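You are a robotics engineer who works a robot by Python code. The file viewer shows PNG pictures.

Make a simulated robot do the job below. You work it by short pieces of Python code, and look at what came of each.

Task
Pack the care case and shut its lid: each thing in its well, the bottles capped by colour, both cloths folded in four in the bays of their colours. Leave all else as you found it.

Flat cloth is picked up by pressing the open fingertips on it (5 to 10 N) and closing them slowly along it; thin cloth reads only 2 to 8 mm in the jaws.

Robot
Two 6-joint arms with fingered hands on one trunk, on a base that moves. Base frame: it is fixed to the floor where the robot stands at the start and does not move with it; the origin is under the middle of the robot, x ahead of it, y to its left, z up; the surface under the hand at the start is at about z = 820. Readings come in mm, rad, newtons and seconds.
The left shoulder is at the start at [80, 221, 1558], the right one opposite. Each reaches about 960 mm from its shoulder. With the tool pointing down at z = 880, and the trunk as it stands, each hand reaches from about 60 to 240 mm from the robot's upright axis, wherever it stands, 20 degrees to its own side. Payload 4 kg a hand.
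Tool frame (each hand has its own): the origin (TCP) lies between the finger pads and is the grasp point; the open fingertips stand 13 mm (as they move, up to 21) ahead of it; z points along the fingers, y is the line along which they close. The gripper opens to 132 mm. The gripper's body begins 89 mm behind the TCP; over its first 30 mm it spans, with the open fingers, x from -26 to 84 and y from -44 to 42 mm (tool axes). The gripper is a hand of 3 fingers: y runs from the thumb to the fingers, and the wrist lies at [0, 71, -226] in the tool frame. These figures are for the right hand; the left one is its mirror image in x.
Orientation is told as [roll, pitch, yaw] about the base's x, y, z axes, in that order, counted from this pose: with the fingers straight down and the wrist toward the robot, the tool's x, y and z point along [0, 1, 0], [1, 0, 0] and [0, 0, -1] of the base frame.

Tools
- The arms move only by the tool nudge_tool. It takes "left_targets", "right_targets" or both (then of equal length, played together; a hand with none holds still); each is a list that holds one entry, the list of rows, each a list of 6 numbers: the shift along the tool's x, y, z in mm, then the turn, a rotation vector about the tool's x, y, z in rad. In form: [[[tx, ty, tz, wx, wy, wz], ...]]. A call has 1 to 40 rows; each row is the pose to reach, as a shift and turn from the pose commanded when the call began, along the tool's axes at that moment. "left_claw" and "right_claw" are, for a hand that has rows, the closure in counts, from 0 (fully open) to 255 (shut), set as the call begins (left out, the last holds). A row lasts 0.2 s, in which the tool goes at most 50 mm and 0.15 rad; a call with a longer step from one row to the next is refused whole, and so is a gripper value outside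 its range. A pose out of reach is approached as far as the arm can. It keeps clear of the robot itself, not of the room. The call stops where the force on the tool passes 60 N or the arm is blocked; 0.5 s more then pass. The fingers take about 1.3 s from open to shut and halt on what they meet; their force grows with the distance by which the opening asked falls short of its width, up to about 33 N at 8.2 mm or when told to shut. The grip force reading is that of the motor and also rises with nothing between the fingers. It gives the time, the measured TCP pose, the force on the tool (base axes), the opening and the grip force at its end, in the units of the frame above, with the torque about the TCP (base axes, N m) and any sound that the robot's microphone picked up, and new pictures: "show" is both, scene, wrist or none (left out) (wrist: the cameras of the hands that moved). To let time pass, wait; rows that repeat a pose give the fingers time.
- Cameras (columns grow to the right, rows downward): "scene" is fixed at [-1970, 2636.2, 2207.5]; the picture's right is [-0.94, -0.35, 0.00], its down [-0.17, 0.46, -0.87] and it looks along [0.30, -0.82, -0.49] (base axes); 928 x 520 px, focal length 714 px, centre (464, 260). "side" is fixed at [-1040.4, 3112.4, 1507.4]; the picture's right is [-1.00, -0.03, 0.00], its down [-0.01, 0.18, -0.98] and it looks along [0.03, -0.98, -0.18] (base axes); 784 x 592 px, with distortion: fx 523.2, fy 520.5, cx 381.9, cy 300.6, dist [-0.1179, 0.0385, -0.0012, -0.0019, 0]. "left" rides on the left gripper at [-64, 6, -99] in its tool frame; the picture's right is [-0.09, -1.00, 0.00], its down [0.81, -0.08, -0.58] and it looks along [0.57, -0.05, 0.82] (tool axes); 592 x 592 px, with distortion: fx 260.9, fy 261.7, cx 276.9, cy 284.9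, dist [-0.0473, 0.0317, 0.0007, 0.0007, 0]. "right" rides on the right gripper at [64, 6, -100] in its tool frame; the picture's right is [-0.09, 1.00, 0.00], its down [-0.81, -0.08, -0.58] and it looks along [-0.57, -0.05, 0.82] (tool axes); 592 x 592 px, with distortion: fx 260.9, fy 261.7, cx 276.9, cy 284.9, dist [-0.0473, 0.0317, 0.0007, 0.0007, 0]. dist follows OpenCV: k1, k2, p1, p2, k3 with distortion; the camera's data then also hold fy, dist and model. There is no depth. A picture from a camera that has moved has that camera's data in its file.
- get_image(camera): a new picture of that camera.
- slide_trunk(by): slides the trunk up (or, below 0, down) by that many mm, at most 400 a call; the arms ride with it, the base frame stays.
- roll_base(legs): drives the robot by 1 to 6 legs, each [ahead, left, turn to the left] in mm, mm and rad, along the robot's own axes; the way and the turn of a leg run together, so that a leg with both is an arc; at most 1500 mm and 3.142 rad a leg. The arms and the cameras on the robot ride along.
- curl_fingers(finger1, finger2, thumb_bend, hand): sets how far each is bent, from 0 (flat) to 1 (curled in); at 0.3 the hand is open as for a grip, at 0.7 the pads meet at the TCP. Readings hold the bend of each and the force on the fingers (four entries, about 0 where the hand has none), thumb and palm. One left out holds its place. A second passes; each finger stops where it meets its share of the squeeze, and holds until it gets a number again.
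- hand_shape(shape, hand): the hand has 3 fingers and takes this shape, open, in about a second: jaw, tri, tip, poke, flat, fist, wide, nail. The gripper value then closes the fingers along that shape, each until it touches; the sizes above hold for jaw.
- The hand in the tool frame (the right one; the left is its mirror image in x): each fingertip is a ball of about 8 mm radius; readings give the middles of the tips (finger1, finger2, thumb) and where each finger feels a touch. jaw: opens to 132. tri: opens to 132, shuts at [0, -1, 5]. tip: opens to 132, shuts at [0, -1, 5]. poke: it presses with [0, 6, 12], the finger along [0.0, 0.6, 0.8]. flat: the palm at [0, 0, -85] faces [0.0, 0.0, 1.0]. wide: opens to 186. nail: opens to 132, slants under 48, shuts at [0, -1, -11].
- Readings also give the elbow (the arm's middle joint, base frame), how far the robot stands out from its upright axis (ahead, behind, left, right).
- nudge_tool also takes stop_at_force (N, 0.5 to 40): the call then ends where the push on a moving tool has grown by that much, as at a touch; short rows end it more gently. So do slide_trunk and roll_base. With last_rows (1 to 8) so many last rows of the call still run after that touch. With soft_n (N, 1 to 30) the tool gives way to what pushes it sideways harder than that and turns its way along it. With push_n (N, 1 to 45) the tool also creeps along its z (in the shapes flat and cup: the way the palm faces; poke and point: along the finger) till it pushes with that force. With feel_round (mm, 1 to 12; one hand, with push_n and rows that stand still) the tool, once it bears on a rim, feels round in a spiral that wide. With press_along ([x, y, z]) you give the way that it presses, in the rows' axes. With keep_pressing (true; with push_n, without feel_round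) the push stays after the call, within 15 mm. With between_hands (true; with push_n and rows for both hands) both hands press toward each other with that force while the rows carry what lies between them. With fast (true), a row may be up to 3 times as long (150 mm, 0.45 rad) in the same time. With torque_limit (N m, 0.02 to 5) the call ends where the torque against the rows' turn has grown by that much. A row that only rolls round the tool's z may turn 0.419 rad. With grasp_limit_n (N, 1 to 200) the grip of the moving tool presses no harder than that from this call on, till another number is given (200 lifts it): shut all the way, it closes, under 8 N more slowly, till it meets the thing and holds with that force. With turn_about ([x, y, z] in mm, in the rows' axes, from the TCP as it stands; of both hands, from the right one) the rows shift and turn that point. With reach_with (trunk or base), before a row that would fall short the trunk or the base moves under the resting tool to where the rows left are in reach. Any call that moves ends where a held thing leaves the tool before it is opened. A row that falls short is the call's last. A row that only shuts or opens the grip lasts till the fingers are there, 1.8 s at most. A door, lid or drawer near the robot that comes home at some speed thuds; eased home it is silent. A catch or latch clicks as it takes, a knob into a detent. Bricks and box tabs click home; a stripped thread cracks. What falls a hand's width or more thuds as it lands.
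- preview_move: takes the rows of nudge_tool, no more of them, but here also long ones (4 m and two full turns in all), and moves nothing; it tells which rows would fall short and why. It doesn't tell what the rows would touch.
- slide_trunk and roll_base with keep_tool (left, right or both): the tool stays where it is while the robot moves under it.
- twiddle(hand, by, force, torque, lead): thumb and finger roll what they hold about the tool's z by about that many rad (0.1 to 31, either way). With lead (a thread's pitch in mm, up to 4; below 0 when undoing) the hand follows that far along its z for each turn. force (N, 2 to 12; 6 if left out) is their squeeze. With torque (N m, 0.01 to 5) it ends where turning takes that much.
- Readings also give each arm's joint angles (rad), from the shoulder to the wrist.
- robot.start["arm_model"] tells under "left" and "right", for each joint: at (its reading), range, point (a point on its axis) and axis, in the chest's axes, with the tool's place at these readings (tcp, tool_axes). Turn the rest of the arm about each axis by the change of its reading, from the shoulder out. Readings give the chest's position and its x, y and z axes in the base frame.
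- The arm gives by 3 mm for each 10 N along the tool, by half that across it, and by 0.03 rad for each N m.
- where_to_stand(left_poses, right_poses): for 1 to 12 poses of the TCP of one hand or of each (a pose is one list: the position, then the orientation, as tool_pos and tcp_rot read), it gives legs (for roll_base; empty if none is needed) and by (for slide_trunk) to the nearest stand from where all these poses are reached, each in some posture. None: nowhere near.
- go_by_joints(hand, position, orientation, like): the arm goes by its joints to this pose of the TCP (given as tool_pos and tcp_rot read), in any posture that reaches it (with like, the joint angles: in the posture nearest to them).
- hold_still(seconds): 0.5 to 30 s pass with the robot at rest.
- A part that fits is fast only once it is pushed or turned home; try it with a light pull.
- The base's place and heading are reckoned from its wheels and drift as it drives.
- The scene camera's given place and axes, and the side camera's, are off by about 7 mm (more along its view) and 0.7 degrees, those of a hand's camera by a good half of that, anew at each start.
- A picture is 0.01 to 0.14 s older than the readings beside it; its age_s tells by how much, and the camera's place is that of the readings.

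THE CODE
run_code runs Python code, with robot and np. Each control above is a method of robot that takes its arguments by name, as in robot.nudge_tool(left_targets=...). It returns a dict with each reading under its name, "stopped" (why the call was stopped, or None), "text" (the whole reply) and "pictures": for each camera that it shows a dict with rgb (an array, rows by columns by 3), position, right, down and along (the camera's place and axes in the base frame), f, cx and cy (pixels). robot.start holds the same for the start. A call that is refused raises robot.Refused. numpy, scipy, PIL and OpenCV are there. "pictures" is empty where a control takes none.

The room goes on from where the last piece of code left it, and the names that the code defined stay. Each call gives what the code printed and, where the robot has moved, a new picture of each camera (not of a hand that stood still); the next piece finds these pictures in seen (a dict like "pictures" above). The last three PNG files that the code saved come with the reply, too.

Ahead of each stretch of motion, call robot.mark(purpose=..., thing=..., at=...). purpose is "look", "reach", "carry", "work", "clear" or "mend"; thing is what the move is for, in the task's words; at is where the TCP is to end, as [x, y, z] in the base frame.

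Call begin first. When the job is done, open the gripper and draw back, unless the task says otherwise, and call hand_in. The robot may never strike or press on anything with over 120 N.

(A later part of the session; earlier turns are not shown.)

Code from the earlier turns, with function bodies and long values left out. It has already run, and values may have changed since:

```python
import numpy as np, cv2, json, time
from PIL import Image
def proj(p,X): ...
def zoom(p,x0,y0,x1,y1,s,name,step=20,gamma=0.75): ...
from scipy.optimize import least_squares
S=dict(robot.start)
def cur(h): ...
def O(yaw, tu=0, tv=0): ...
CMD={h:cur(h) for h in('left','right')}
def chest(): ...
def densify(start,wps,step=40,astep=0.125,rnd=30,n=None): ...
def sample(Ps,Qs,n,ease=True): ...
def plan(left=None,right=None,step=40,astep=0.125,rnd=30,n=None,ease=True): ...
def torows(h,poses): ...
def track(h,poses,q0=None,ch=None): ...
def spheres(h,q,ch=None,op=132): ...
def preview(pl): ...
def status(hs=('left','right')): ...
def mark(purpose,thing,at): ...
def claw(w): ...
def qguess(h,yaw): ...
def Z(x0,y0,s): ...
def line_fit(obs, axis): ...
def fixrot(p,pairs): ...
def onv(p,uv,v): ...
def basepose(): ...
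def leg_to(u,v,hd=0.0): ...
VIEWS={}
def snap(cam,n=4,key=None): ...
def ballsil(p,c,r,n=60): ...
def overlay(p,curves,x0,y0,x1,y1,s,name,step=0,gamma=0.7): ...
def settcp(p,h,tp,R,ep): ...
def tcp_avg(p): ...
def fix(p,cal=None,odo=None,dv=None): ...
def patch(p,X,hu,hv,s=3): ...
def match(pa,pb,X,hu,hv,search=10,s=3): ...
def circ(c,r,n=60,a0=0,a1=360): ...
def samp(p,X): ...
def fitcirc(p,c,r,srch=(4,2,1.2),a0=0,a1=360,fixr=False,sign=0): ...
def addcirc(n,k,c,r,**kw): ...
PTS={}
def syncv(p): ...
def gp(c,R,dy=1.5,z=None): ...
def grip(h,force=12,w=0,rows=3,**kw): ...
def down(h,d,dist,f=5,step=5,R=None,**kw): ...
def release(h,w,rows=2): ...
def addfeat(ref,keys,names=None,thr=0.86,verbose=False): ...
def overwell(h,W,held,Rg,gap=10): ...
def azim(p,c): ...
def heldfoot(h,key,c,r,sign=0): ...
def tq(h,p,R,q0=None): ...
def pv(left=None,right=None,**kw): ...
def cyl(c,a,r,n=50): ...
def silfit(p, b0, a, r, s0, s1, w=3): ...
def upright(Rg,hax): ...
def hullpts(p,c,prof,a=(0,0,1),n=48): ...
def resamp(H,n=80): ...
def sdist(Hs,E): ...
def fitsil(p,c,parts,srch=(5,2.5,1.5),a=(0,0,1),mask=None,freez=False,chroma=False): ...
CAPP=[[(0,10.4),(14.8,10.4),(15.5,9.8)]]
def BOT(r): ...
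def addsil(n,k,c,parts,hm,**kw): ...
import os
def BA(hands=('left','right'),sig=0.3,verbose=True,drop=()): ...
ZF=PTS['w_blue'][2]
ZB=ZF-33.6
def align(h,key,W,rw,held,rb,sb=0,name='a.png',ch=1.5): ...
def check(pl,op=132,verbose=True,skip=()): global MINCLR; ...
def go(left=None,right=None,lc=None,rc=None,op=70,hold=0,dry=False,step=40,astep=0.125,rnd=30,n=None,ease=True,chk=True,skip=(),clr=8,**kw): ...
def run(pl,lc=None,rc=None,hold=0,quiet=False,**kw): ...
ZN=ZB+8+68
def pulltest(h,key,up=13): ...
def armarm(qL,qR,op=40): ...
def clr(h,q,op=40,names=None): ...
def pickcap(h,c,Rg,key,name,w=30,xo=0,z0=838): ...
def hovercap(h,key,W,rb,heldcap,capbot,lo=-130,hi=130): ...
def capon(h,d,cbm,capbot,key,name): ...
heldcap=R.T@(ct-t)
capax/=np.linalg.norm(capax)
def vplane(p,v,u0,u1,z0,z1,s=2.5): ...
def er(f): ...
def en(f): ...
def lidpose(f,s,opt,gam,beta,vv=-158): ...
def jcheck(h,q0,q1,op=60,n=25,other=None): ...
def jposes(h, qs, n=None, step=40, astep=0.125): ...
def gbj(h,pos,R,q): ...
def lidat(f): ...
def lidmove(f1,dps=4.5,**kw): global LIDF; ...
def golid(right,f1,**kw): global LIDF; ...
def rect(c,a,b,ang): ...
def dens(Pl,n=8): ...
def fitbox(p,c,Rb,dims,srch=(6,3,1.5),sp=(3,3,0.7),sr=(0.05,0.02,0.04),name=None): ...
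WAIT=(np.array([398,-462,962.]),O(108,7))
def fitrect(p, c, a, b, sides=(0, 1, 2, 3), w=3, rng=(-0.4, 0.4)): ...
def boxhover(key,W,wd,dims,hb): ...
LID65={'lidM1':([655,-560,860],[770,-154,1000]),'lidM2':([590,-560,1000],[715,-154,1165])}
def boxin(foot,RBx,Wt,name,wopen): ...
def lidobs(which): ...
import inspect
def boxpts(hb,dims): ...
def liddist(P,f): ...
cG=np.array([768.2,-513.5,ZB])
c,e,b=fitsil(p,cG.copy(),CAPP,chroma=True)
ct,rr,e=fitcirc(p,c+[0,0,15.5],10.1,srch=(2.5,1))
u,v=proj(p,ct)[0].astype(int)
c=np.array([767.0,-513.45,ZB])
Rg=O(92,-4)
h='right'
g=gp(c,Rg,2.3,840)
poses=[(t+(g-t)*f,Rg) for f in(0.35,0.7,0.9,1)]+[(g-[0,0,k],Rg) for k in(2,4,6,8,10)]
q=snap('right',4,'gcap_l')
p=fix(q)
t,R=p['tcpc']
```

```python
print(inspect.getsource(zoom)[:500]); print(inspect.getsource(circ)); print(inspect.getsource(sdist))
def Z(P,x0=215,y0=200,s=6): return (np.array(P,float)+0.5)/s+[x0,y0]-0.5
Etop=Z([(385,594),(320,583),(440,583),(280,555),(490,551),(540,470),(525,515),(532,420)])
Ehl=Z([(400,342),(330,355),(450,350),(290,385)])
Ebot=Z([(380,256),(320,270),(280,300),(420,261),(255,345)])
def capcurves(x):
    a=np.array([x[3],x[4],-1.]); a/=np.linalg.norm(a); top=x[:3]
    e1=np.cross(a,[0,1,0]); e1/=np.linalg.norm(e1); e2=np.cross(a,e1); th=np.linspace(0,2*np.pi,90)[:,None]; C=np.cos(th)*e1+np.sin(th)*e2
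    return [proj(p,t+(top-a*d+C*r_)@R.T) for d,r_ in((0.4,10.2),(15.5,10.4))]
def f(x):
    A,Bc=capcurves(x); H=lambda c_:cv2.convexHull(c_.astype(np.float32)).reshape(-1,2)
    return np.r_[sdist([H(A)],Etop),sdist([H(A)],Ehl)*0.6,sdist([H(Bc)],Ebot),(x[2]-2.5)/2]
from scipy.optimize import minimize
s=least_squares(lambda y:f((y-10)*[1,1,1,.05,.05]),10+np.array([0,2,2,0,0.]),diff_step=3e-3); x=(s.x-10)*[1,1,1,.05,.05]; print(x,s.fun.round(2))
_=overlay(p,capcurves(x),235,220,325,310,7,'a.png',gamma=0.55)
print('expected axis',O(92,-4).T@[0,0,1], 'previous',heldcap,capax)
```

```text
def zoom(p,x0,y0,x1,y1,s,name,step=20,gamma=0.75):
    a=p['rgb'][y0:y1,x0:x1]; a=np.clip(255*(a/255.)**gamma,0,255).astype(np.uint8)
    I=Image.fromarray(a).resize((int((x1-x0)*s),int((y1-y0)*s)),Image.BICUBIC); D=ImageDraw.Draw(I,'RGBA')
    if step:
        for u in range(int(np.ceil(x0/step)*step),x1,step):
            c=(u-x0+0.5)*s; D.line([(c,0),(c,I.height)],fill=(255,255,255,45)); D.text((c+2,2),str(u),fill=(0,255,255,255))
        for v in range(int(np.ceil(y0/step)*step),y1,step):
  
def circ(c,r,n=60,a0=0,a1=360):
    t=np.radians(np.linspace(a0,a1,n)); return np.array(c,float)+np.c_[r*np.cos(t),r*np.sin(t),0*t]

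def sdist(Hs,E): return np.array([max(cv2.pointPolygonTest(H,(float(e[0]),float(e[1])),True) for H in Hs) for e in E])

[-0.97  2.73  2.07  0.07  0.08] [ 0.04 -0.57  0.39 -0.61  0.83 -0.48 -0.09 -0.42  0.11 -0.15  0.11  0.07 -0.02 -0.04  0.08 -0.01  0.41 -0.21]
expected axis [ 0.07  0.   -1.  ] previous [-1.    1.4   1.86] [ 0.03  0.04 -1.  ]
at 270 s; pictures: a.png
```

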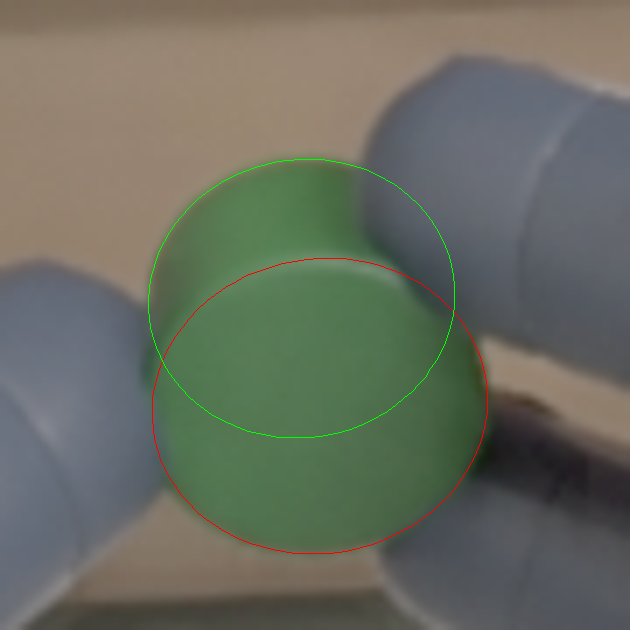

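```python
heldcap=x[:3].copy(); capax=np.array([0.07,0.065,-1]); capax/=np.linalg.norm(capax); capbot=heldcap-capax*15.5
W=np.r_[PTS['w_green'][:2],ZN]; Rg=upright(O(100),capax); tgt=W+[0,0,22]-Rg@capbot; print(tgt)
mark('carry','the green cap',tgt)
r=go(right=[([640,-495,990],O(104,1)),([440,-462,992],O(116,5)),([402,-460,985],O(114,5)),WAIT],op=16,rnd=20,clr=2)
if r and not r['stopped']:
    mark('work','the lid',lidat(65)[0]); lidmove(65,dps=6); lidobs(LID65)
    mark('carry','the green cap',tgt)
    r=go(right=[(tgt+[-14,-16,18],Rg),(tgt,Rg)],op=16,step=30,rnd=15,clr=2)
    if r: cbm,R=hovercap('right','gcap_b',W,10.5,heldcap,capbot)
```

```text
[ 483.28 -363.66  933.6 ]
right 13 rows; ikerr 0.000 margin 0.08 dq 0.19 qend [ 0.05 -0.73  2.44 -0.66 -1.35 -1.87] {'rightwall': (40, 'fing', 0), 'lidA': (8, 'fing', 12), 'lidB': (33, 'fing', 2), 'lidC': (31, 'fing', 0)}
right pos [ 398.2 -459.7  962.6] rpy [ -6.6   1.9 107.9] F [0.7 0.9 0.2] M [ 0.02 -0.01  0.  ] w 11.9 gf 15.5 dcmd [0.2 2.3 0.6]
left pos [ 639.4 -166.6 1102. ] rpy [ 80.3  23.6 168.3] F [ 1.  -4.8 -5. ] M [-0.11  0.03  0.32] w 43.8 gf 9.7 dcmd [ 0.6 -4.1  1. ]
radial -5.0 normal -1.2 v -4.8 [6.4, 6.0, 0.0, 0.0, 9.4, 0.1]
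right 7 rows; ikerr 0.000 margin 0.08 dq 0.15 qend [-0.31 -0.27  2.12 -0.67 -1.92 -1.68] {'lidM2': (43, 'wrist', 6)}
right pos [ 484.  -363.6  933.1] rpy [ 4.1 -3.5 99.8] F [-0.6 -0.6  0.2] M [-0.01 -0.05  0.  ] w 11.8 gf 10.9 dcmd [ 0.7  0.1 -0.5]
shoulder fit [-0.57  2.99] 0.05 cap bottom - neck [ 0.34 -0.13 21.9 ]
at 278 s; pictures: scene, right, left, side, a.png
```

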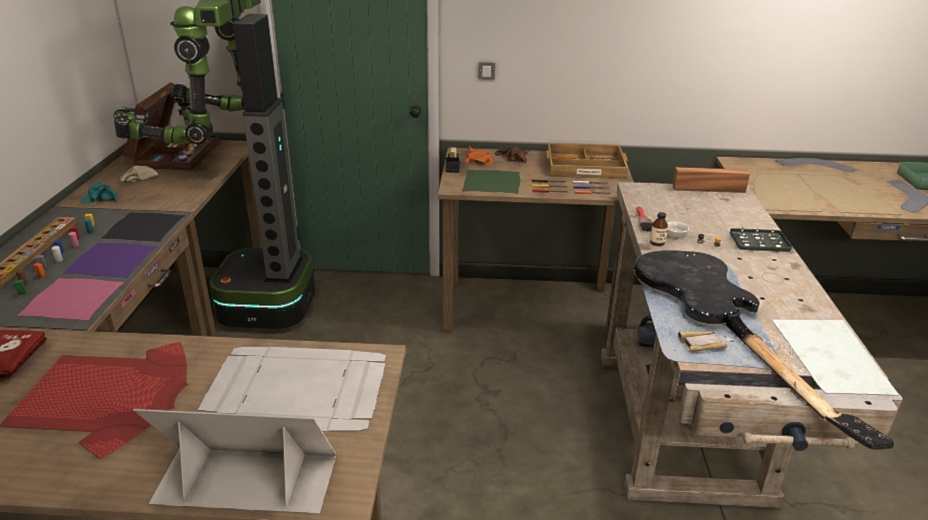

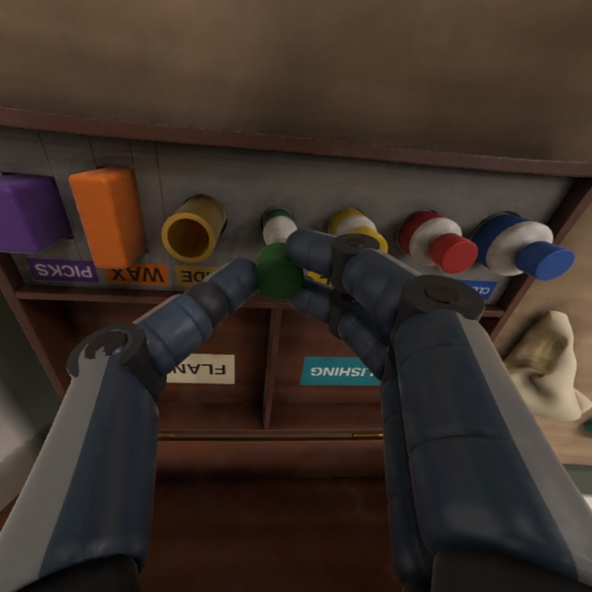

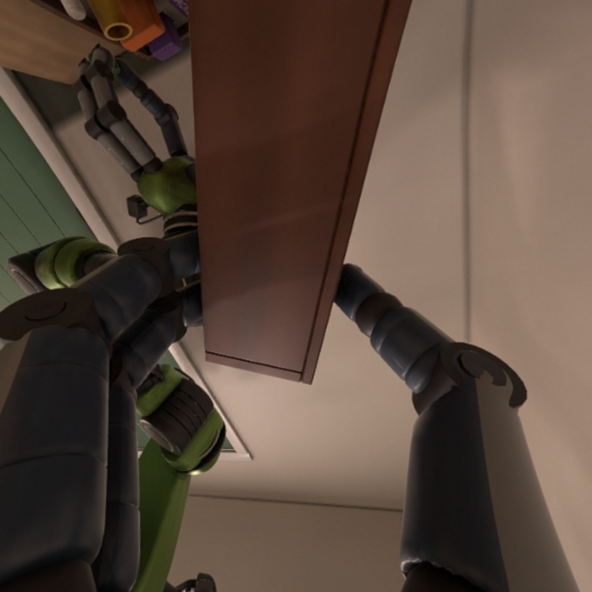

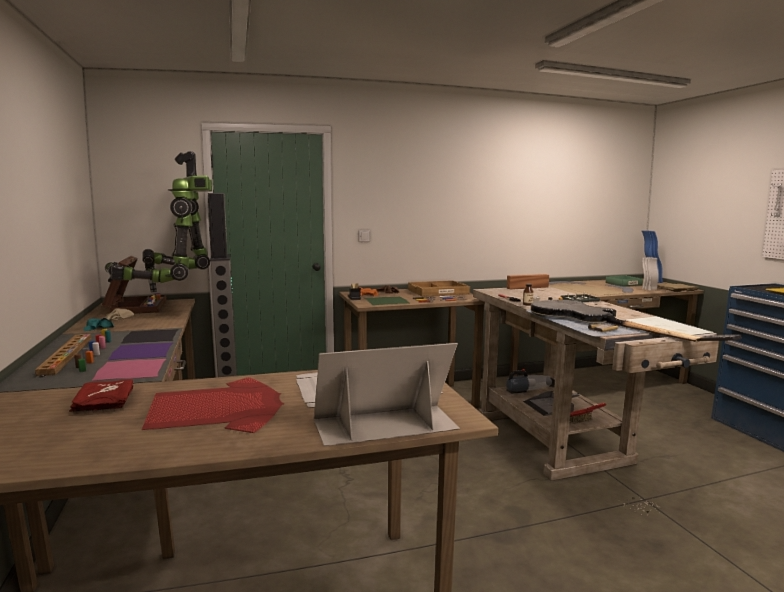

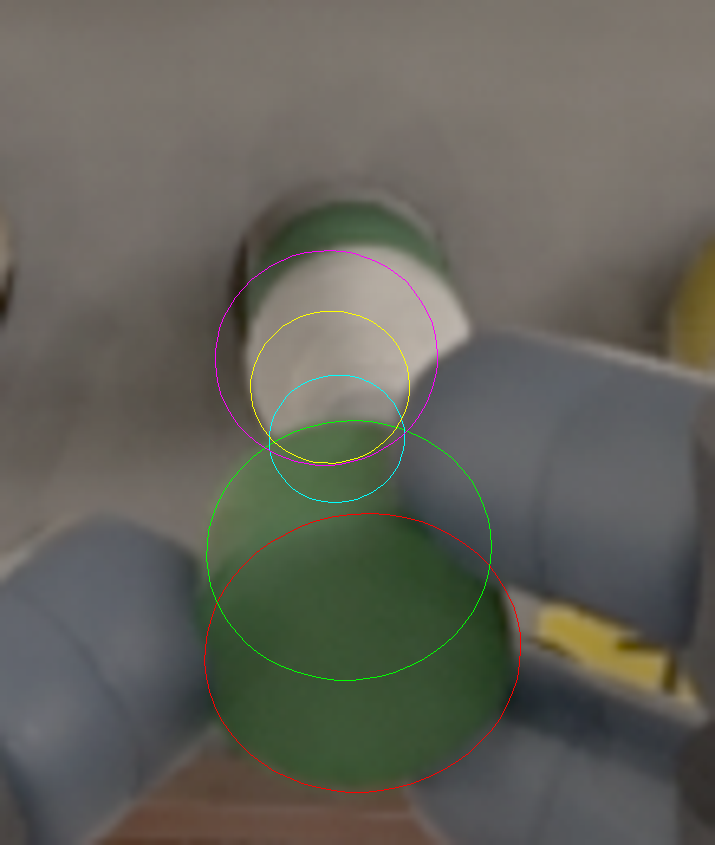

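```python
ims=[]
for k in('wax_h','afterwax'):
    pp=fix(VIEWS[k])
    ct,rr,e=fitcirc(pp,W+[0,3.5,0],5.9,srch=(4,2,1),fixr=True); print(k,ct-W,rr,e)
    u,v=proj(pp,W-[0,0,15])[0].astype(int)
    ims.append(np.array(overlay(pp,[proj(pp,circ(ct,rr)),proj(pp,circ(W,5.7)),proj(pp,circ(W-[0,0,20],10.5)),proj(pp,circ(np.r_[W[:2],ZF],12))],u-50,v-50,u+50,v+50,6,'t.png',gamma=0.6)))
Image.fromarray(np.hstack(ims)).save('a.png'); os.remove('t.png')
pl_=fix(snap('left',4,'gcap_left')); print(proj(pl_,W))
```

```text
wax_h [2.13 1.35 0.  ] 5.9 0.3443503421155465
afterwax [3.47 3.28 0.  ] 5.9 0.3814684172590409
[[76.92 13.27]]
at 278 s; pictures: a.png
```

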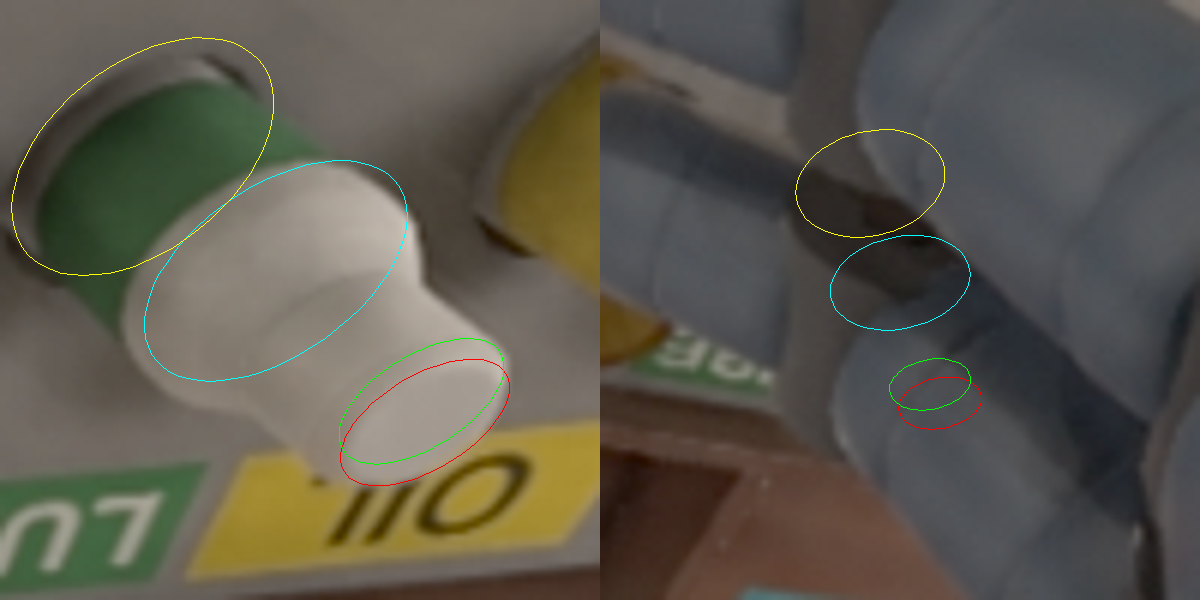

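```python
q=snap('right',6,'gcap_b'); p=fix(q); t,R=p['tcpc']; az=azim(p,W)
for z_,r_,nm in((ZF,12,'well'),):
    s1,rr,e1=fitcirc(p,np.r_[W[:2],z_],r_,a0=az-95,a1=az+95,srch=(2,1)); print(nm,(s1-W)[:2],rr,e1)
s2,rr,e1=fitcirc(p,W-[0,-3,20],10.5,a0=az-80,a1=az+80,srch=(2,1),fixr=True); print('shoulder',(s2-W)[:2],rr,e1)
for k,rw in(('w_slide',14.5),('w_yel',15),('w_red',18)):
    s3,r3,e3=fitcirc(p,PTS[k],rw,a0=azim(p,PTS[k])-70,a1=azim(p,PTS[k])+70,srch=(3,1.5)); print(k,(s3-PTS[k])[:2],r3,e3)
A=np.array(overlay(p,[proj(p,circ(np.r_[W[:2],ZF],12)),proj(p,circ(s2,10.5))],250,195,315,260,10,'t.png',gamma=0.55))
Bq=np.array(zoom(q,250,195,315,260,10,'t.png',step=0,gamma=0.55))
Image.fromarray(np.hstack([A,Bq])).save('a.png'); os.remove('t.png')
pl_=fix(VIEWS['gcap_left'])
_=overlay(pl_,[proj(pl_,circ(W,5.9)),proj(pl_,circ(W-[0,0,20],10.5)),proj(pl_,circ(t+R@capbot,10.4)),proj(pl_,circ(t+R@heldcap,10.4)),proj(pl_,circ(np.r_[PTS['w_slide'][:2],886],12))],40,0,160,90,7,'b.png',gamma=0.5)
```

```text
well [-0.36  1.06] 10.530154294856008 0.2857574478661283
shoulder [-0.57  3.  ] 10.5 0.07831350148447179
w_slide [-1.37  2.59] 14.59855793086198 0.19646406391368787
w_yel [0.54 2.15] 14.086382603957647 0.297333673630395
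w_red [-0.95 -0.58] 14.372918915297658 0.2643734892656576
at 278 s; pictures: a.png, b.png
```

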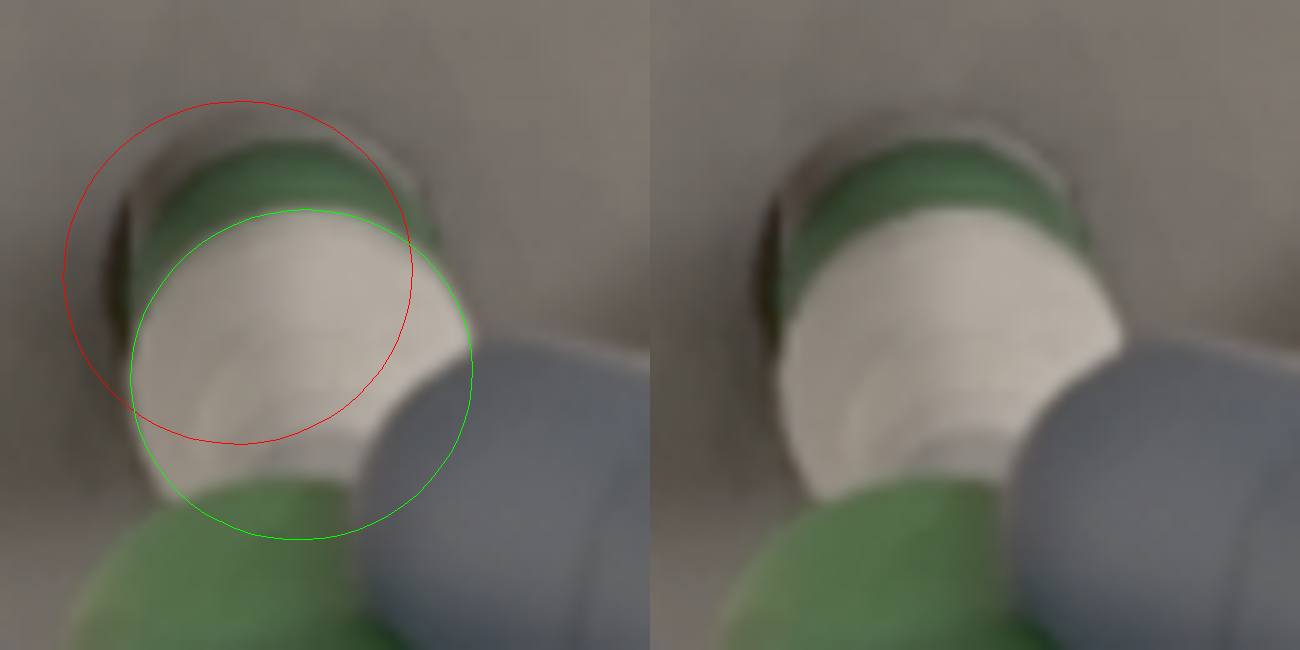

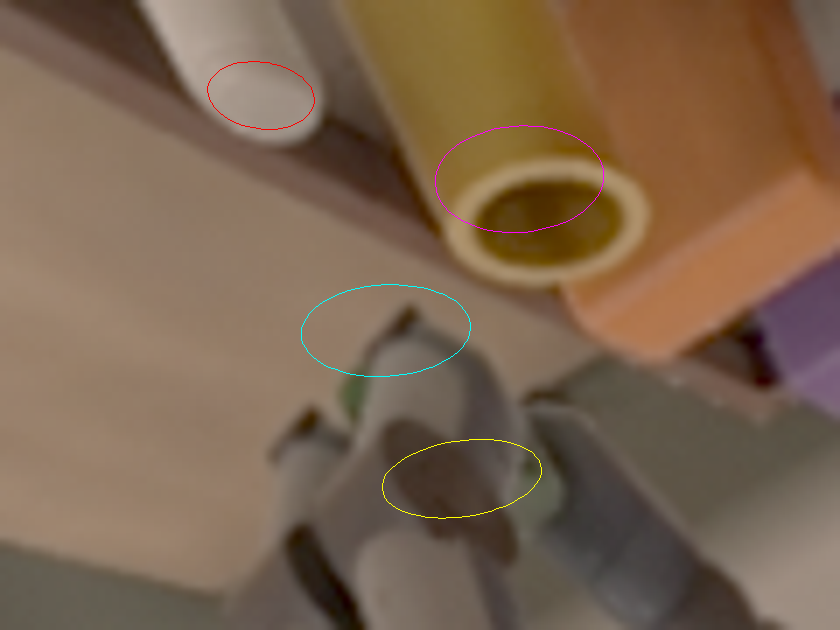

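```python
syncv(q); cbm=t+R@capbot
d=np.r_[(s2-cbm)[:2]+[0.1,0.7],0]; print(d)
ok=capon('right',d,cbm,capbot,'gcap_on','the green cap'); print(ok)
```

```text
[-0.81  3.83  0.  ]
STOPPED: stopped in row 12 (right hand): the force on the tool changed by as much as was asked
right pos [ 482.4 -358.2  908.7] rpy [ 4.1 -3.5 99.9] F [0.1 0.5 1. ] M [-0.02  0.02  0.01] w 11.8 gf 13.1 dcmd [0. 0. 0.]
depth 2.909504212541833
False
at 281 s; pictures: scene, right, side
```

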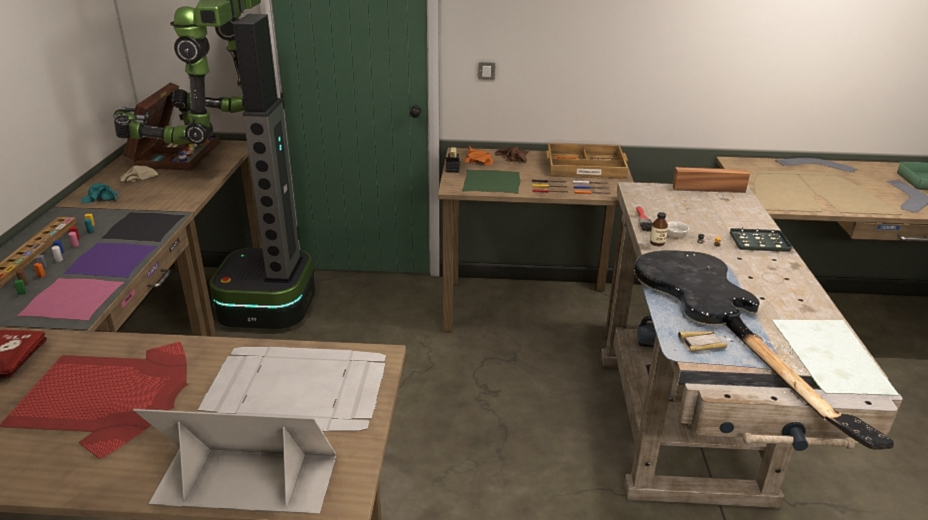

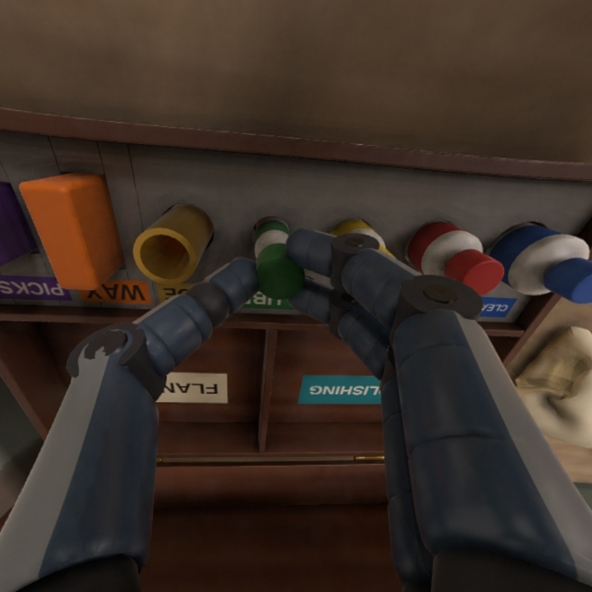

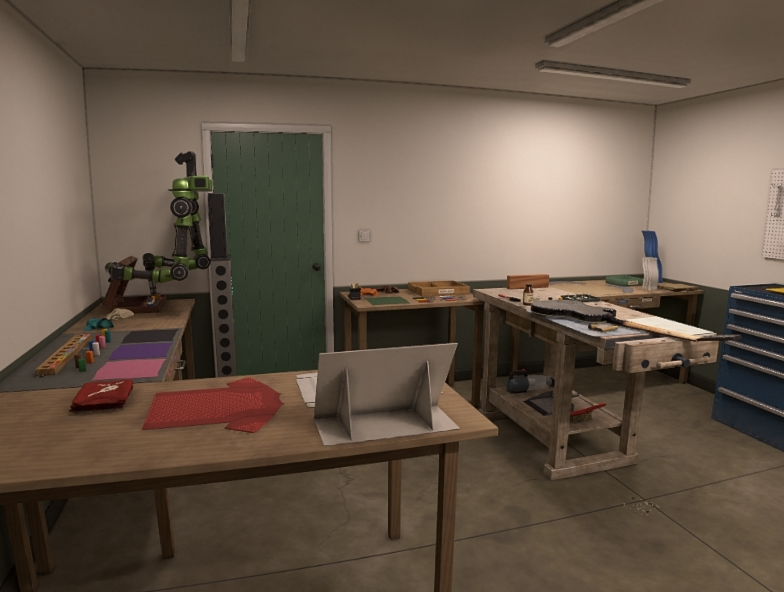

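```python
q=snap('right',6,'gcap_c'); p=fix(q); t,R=p['tcpc']; az=azim(p,W); print(t, t+R@capbot-W)
s3,rr,e1=fitcirc(p,s2,10.5,a0=az-70,a1=az+60,srch=(3,1.5),fixr=True); print('shoulder',(s3-W)[:2],rr,e1)
A=np.array(overlay(p,[proj(p,circ(s3,10.5)),proj(p,circ(t+R@capbot,10.4)),proj(p,circ(t+R@heldcap,10.3)),proj(p,circ(np.r_[W[:2]+[0,2.3],ZF],11.5))],240,205,320,305,8,'t.png',gamma=0.5))
Bq=np.array(zoom(q,240,205,320,305,8,'t.png',step=0,gamma=0.5))
Image.fromarray(np.hstack([A,Bq])).save('a.png'); os.remove('t.png')
ql=snap('left',6,'gcap_left2'); pl_=fix(ql)
_=overlay(pl_,[proj(pl_,circ(W,5.9)),proj(pl_,circ(t+R@capbot,10.4)),proj(pl_,circ(t+R@heldcap,10.4))],40,0,160,90,7,'b.png',gamma=0.5)
print(S['right_fingertips'],S['right_finger forces'])
```

```text
[ 483.46 -358.28  908.26] [ 0.16  5.32 -3.35]
shoulder [-0.12  3.91] 10.5 0.07897927539749364
[[11.6, 13.3, 5.8], [-12.4, 12.7, 4.7], [0.0, -14.0, 2.6]] [9.4, 8.4, 0.0, 0.0, 12.3, 0.1]
at 281 s; pictures: a.png, b.png
```

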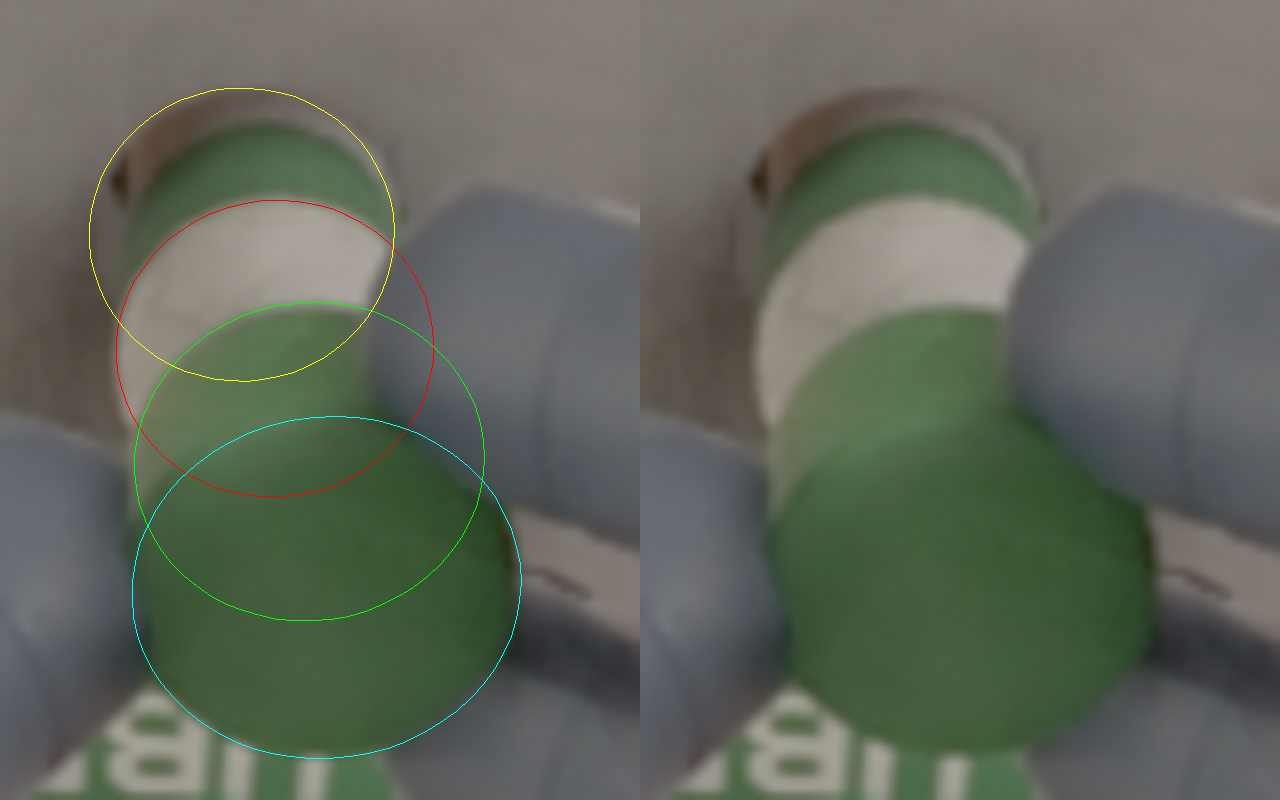

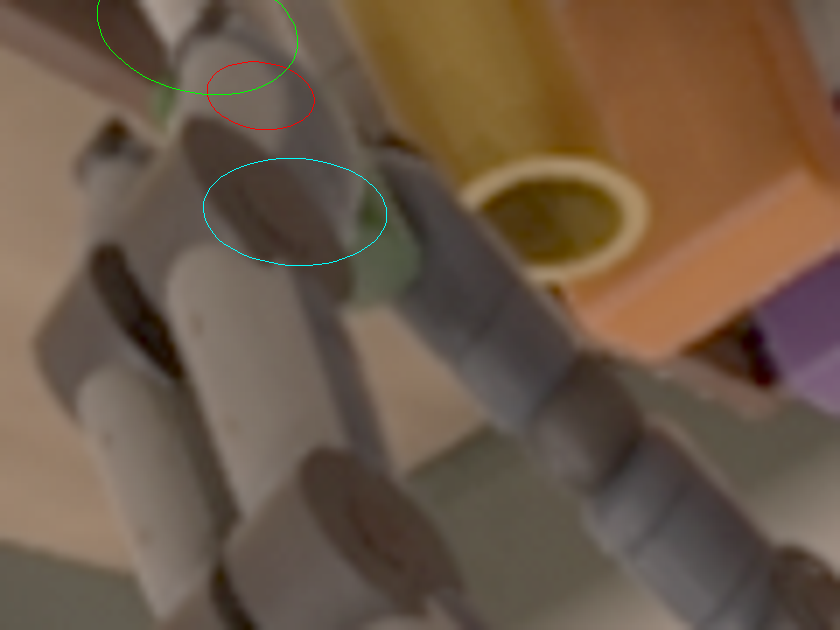

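```python
syncv(q); t,R=CMD['right']
mark('work','the green cap',t+[0,-2,-10])
r=run({'right':[(t+[-0.3,-1.2,0.5],R),(t+[-0.5,-2,0],R)]+[(t+[-0.5,-2,-k],R) for k in(2,4,6,8,10,12,14)]},stop_at_force=5)
t,R=cur('right'); print('depth',ZN-(t+R@capbot)[2], t+R@capbot-W)
q=snap('right',6,'gcap_d'); p=fix(q); t,R=p['tcpc']
s3,rr,e1=fitcirc(p,s2,10.5,a0=az-70,a1=az+60,srch=(3,1.5),fixr=True); print('shoulder',(s3-W)[:2],rr,e1,t+R@capbot-W)
_=overlay(p,[proj(p,circ(s3,10.5)),proj(p,circ(t+R@capbot,10.4)),proj(p,circ(t+R@heldcap,10.3)),proj(p,circ(np.r_[W[:2]+[0,2.3],ZF],11.5))],240,205,320,305,8,'a.png',gamma=0.5)
```

```text
STOPPED: stopped in row 5 (right hand): the force on the tool changed by as much as was asked
right pos [ 482.7 -360.9  908.7] rpy [ 4.1 -3.5 99.9] F [-0.1  0.4  1.1] M [-0.01 -0.01  0.03] w 12.1 gf 14.8 dcmd [0. 0. 0.]
depth 2.909504212541833 [-0.57  2.72 -2.91]
shoulder [-0.14  1.89] 10.5 0.0934643819348242 [-0.29  2.3  -3.29]
at 283 s; pictures: scene, side, a.png
```

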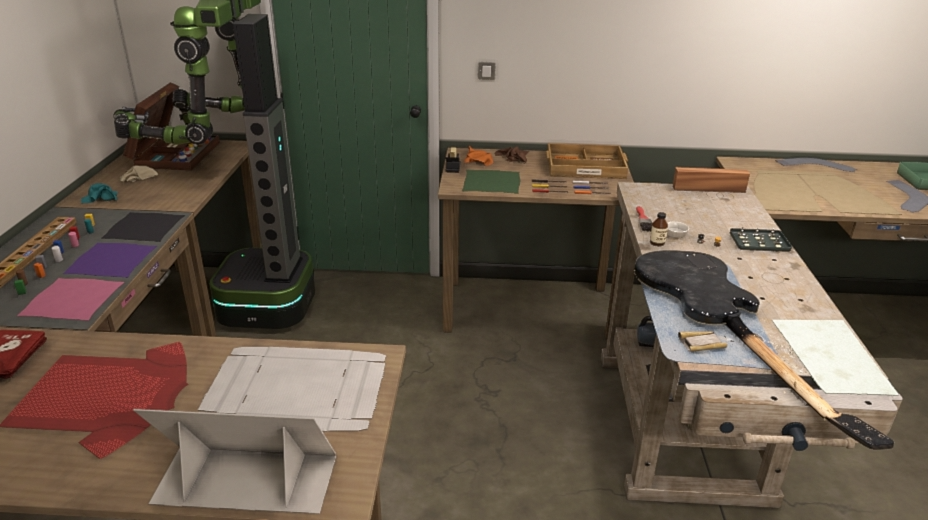

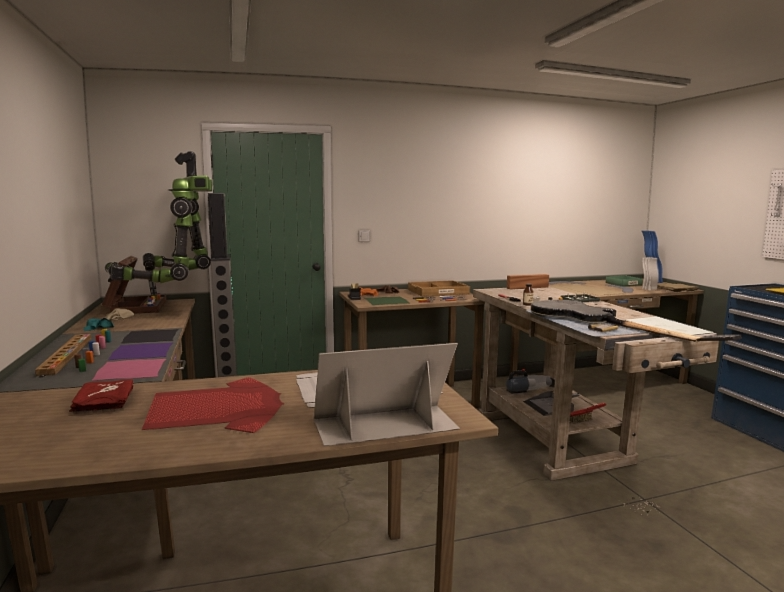

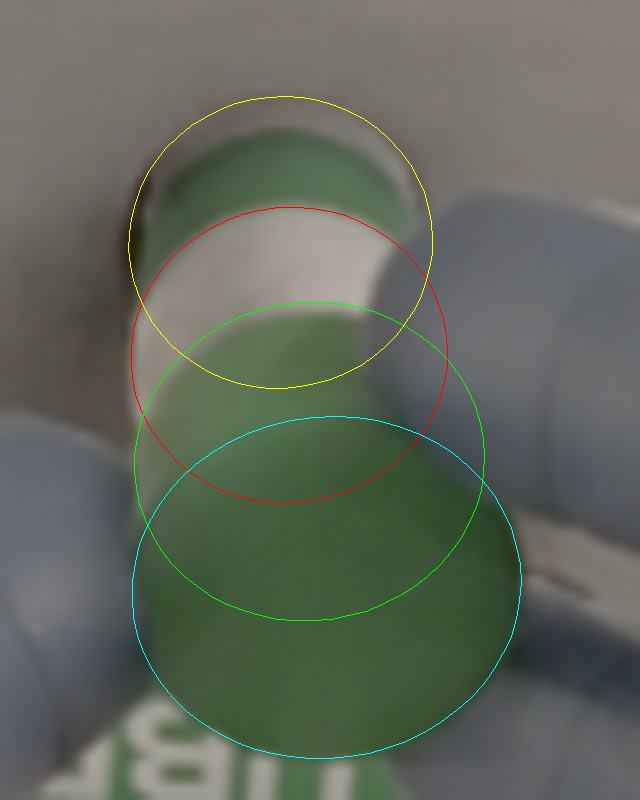

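```python
for k,v in VIEWS.items():
    if 'tcp' in v: print(k,v['hand'],v['tcp'][0].round(0),end=' | ')
ql=snap('left',8,'gcap_left3'); _=zoom(ql,30,0,170,80,8,'b.png',step=0,gamma=0.5)
```

```text
L2 left [ 608.   47. 1016.] | R2 right [ 559. -393. 1015.] | L0 left [639.  34. 942.] | R0 right [ 509. -388.  942.] | L1 left [ 537.   54. 1016.] | R1 right [ 356. -349. 1016.] | R3 right [ 331. -261.  928.] | L3 left [ 605.   49. 1016.] | R4 right [ 336. -267.  875.] | R5 right [ 486. -410.  926.] | R6 right [ 319. -418.  930.] | R7 right [ 322. -416.  872.] | R8 right [ 483. -309.  916.] | R9 right [ 337. -500.  928.] | R10 right [ 336. -500.  874.] | R11 right [ 358. -449.  945.] | L4 left [ 479.   48. 1016.] | R12 right [ 230. -450.  944.] | R13 right [ 320. -472.  890.] | R14 right [ 333. -476.  844.] | R15 right [ 362. -263.  847.] | R16 right [ 351. -268.  850.] | R17 right [ 352. -266.  841.] | R18 right [ 490. -196.  900.] | R19 right [ 387. -404.  875.] | R20 right [ 389. -399.  834.] | R21 right [ 389. -399.  834.] | R22 right [ 440. -445. 1008.] | L5a left [ 645.   46. 1017.] | R23 right [ 603. -448. 1009.] | L5 left [646.  45. 937.] | R24 right [ 604. -449.  929.] | L6 left [771.  87. 922.] | L7 left [774.  83. 860.] | L8 left [ 483. -256.  904.] | L9 left [ 484. -257.  869.] | L10 left [764. -90. 922.] | R25 right [ 485. -257.  932.] | R26 right [ 485. -256.  898.] | R27 right [ 486. -255.  893.] | R28 right [ 485. -255.  899.] | R29 right [ 485. -256.  904.] | L11 left [767. -88. 861.] | L12 left [ 486. -360.  906.] | L13 left [780. -41. 876.] | L14 left [783. -40. 833.] | L15 left [ 485. -195.  935.] | L16a left [ 485. -195.  893.] | L16b left [ 485. -196.  904.] | L17 left [830. -18. 875.] | L18 left [835. -15. 836.] | L19 left [835. -14. 835.] | L20 left [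 484. -312.  931.] | L21a left [ 485. -315.  894.] | L21b left [ 483. -312.  904.] | L22 left [ 641.   50. 1121.] | L23 left [ 792. -112. 1113.] | R30 right [ 756. -345.  984.] | R31 right [ 814. -368.  913.] | R32 right [ 823. -370.  866.] | R33 right [ 399. -461.  960.] | R34 right [ 483. -515.  912.] | R35 right [ 804. -225.  913.] | R36 right [ 806. -225.  865.] | wax_h right [ 484. -465.  915.] | afterwax right [ 399. -462.  961.] | gcap_h right [ 768. -514.  880.] | gcap_l right [ 762. -514.  961.] | gcap_b right [ 484. -364.  933.] | gcap_left left [ 640. -166. 1102.] | gcap_c right [ 482. -358.  909.] | gcap_left2 left [ 640. -166. 1102.] | gcap_d right [ 483. -361.  909.] |
at 283 s; pictures: b.png
```

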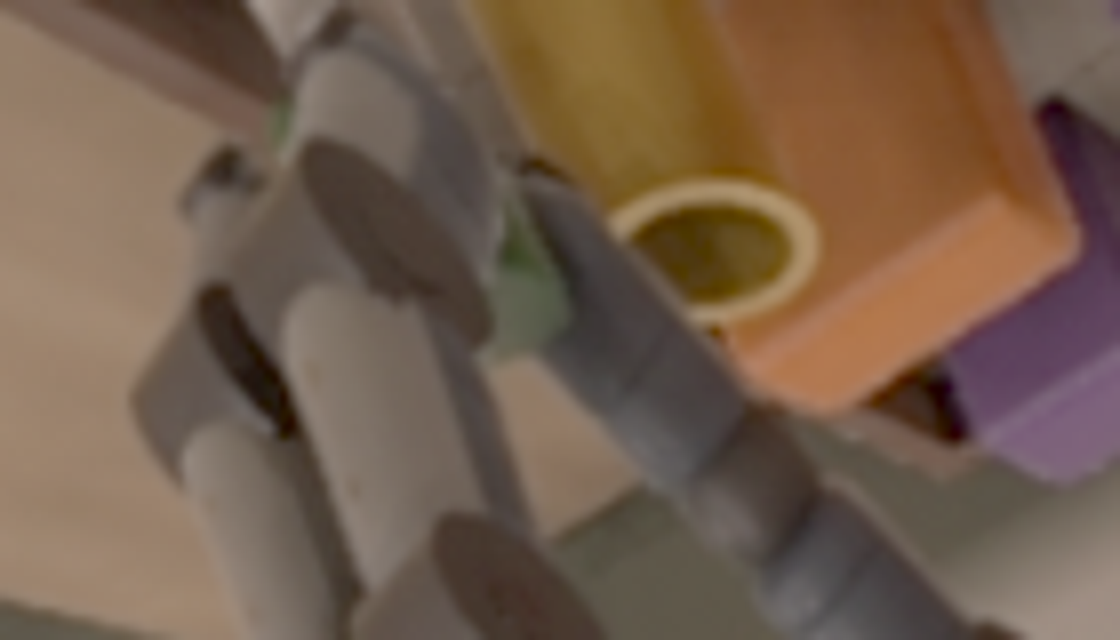

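```python
syncv(q); t,R=CMD['right']
mark('mend','the green cap',t+[-0.5,0.3,4])
r=run({'right':[(t+[0,0,2.5],R),(t+[-0.5,0.3,4.5],R)]})
def capcheck(key):
    global s3,p,q
    q=snap('right',8,key); p=fix(q); t,R=p['tcpc']
    s3,rr,e1=fitcirc(p,s2,10.5,a0=az-80,a1=az+60,srch=(3,1.5),fixr=True); 
    cb,rr2,e2=fitcirc(p,t+R@capbot,10.4,a0=az-80,a1=az+10,srch=(2.5,1.2),fixr=True)
    print('shoulder',(s3-W)[:2],round(e1,2),'cap model',t+R@capbot-W,'cap fit',cb-W,round(e2,2))
    A=np.array(overlay(p,[proj(p,circ(s3,10.5)),proj(p,circ(cb,10.4)),proj(p,circ(t+R@heldcap,10.3)),proj(p,circ(np.r_[W[:2]+[0,2.3],ZF],11.5))],240,200,320,305,8,'t.png',gamma=0.5))
    Bq=np.array(zoom(q,240,200,320,305,8,'t.png',step=0,gamma=0.5)); Image.fromarray(np.hstack([A,Bq])).save('a.png'); os.remove('t.png')
    return cb
cb=capcheck('gcap_e')
pp=VIEWS['R26']; _=zoom(pp,240,200,320,305,8,'b.png',step=0,gamma=0.5)
```

```text
right pos [ 481.6 -360.8  911.7] rpy [ 4.1 -3.5 99.9] F [0.1 0.5 0.7] M [ 0.03  0.01 -0.01] w 11.7 gf 10.5 dcmd [-0.9  0.2 -1.1]
shoulder [-0.62  3.24] 0.03 cap model [-1.59  2.59  0.76] cap fit [-1.22  0.71  0.76] 0.31
at 283 s; pictures: scene, right, side, a.png, b.png
```

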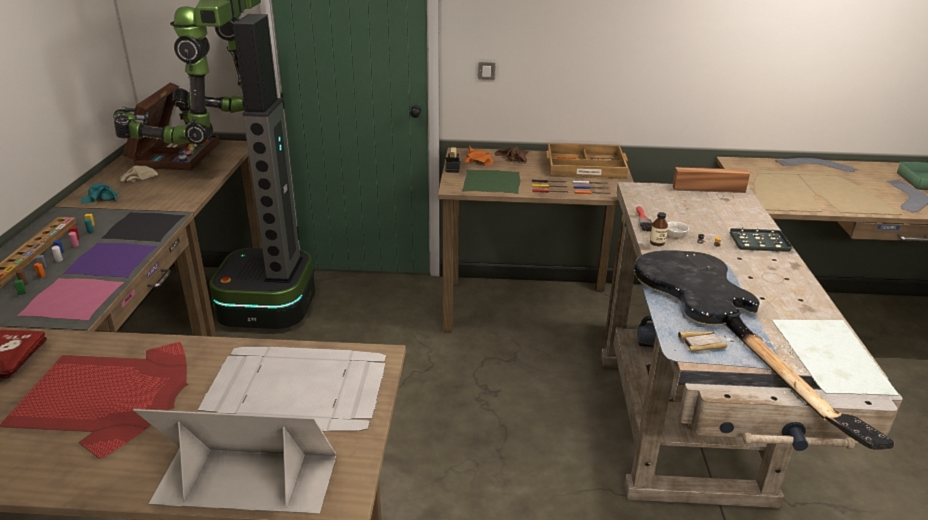

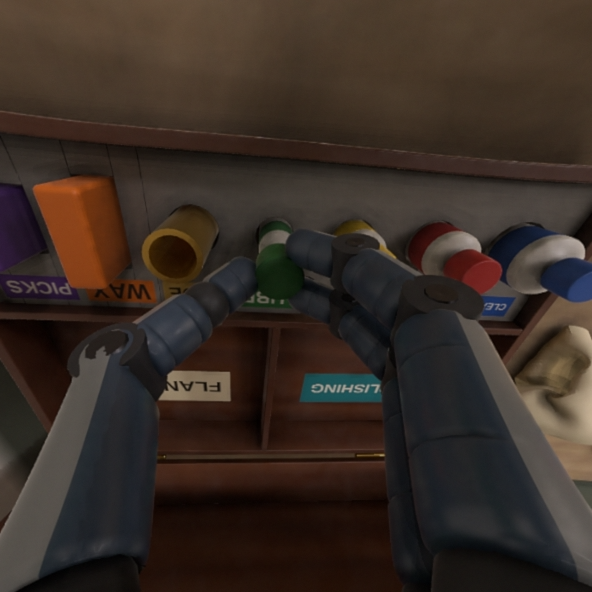

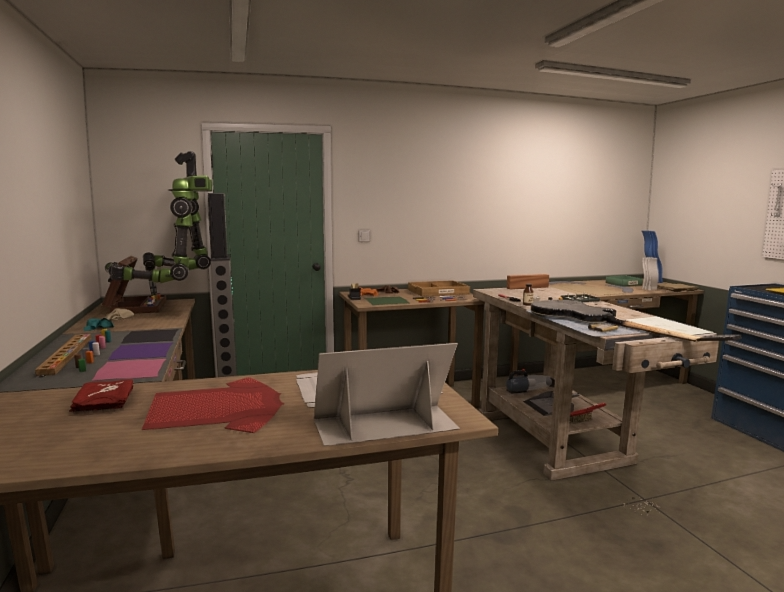

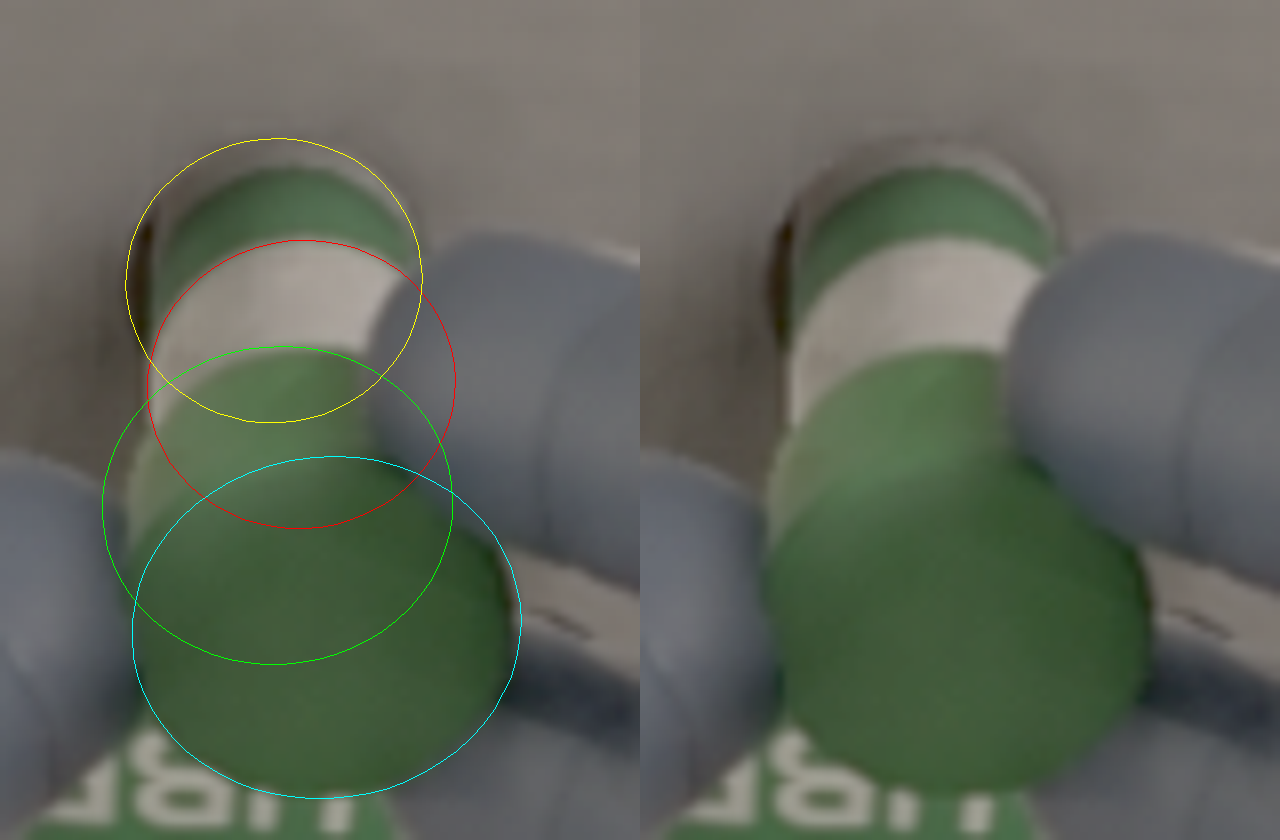

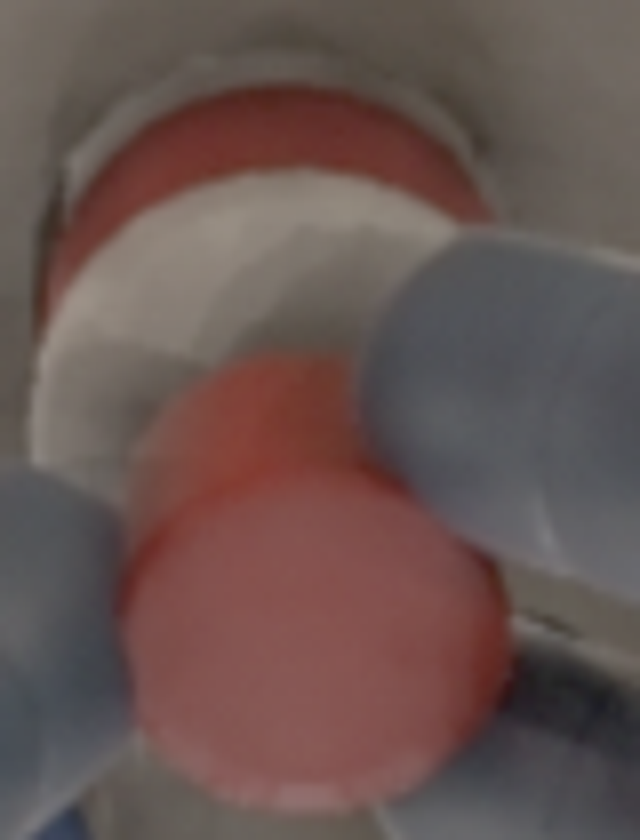

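```python
syncv(q); t,R=CMD['right']; d=np.array([1.6,0.7,0])
mark('work','the green cap',t+d-[0,0,14])
r=run({'right':[(t+d+[0,0,0.5],R),(t+d,R)]+[(t+d-[0,0,k],R) for k in(2,4,6.5,9,11.5,14,16.5)]},stop_at_force=3)
t,R=cur('right'); print('depth',ZN-(t+R@capbot)[2], t+R@capbot-W)
cb=capcheck('gcap_f')
```

```text
STOPPED: stopped in row 9 (right hand): the force on the tool changed by as much as was asked
right pos [ 484.9 -360.4  897.5] rpy [ 4.1 -3.5 99.9] F [0.2 0.6 0.4] M [ 0.03 -0.01  0.01] w 11.1 gf 13.2 dcmd [0. 0. 0.]
depth 14.109504212541879 [  1.57   3.21 -14.11]
shoulder [-1.29  2.66] 0.1 cap model [  0.83   3.15 -14.2 ] cap fit [  1.47   0.38 -14.2 ] 0.29
at 286 s; pictures: scene, right, side, a.png
```

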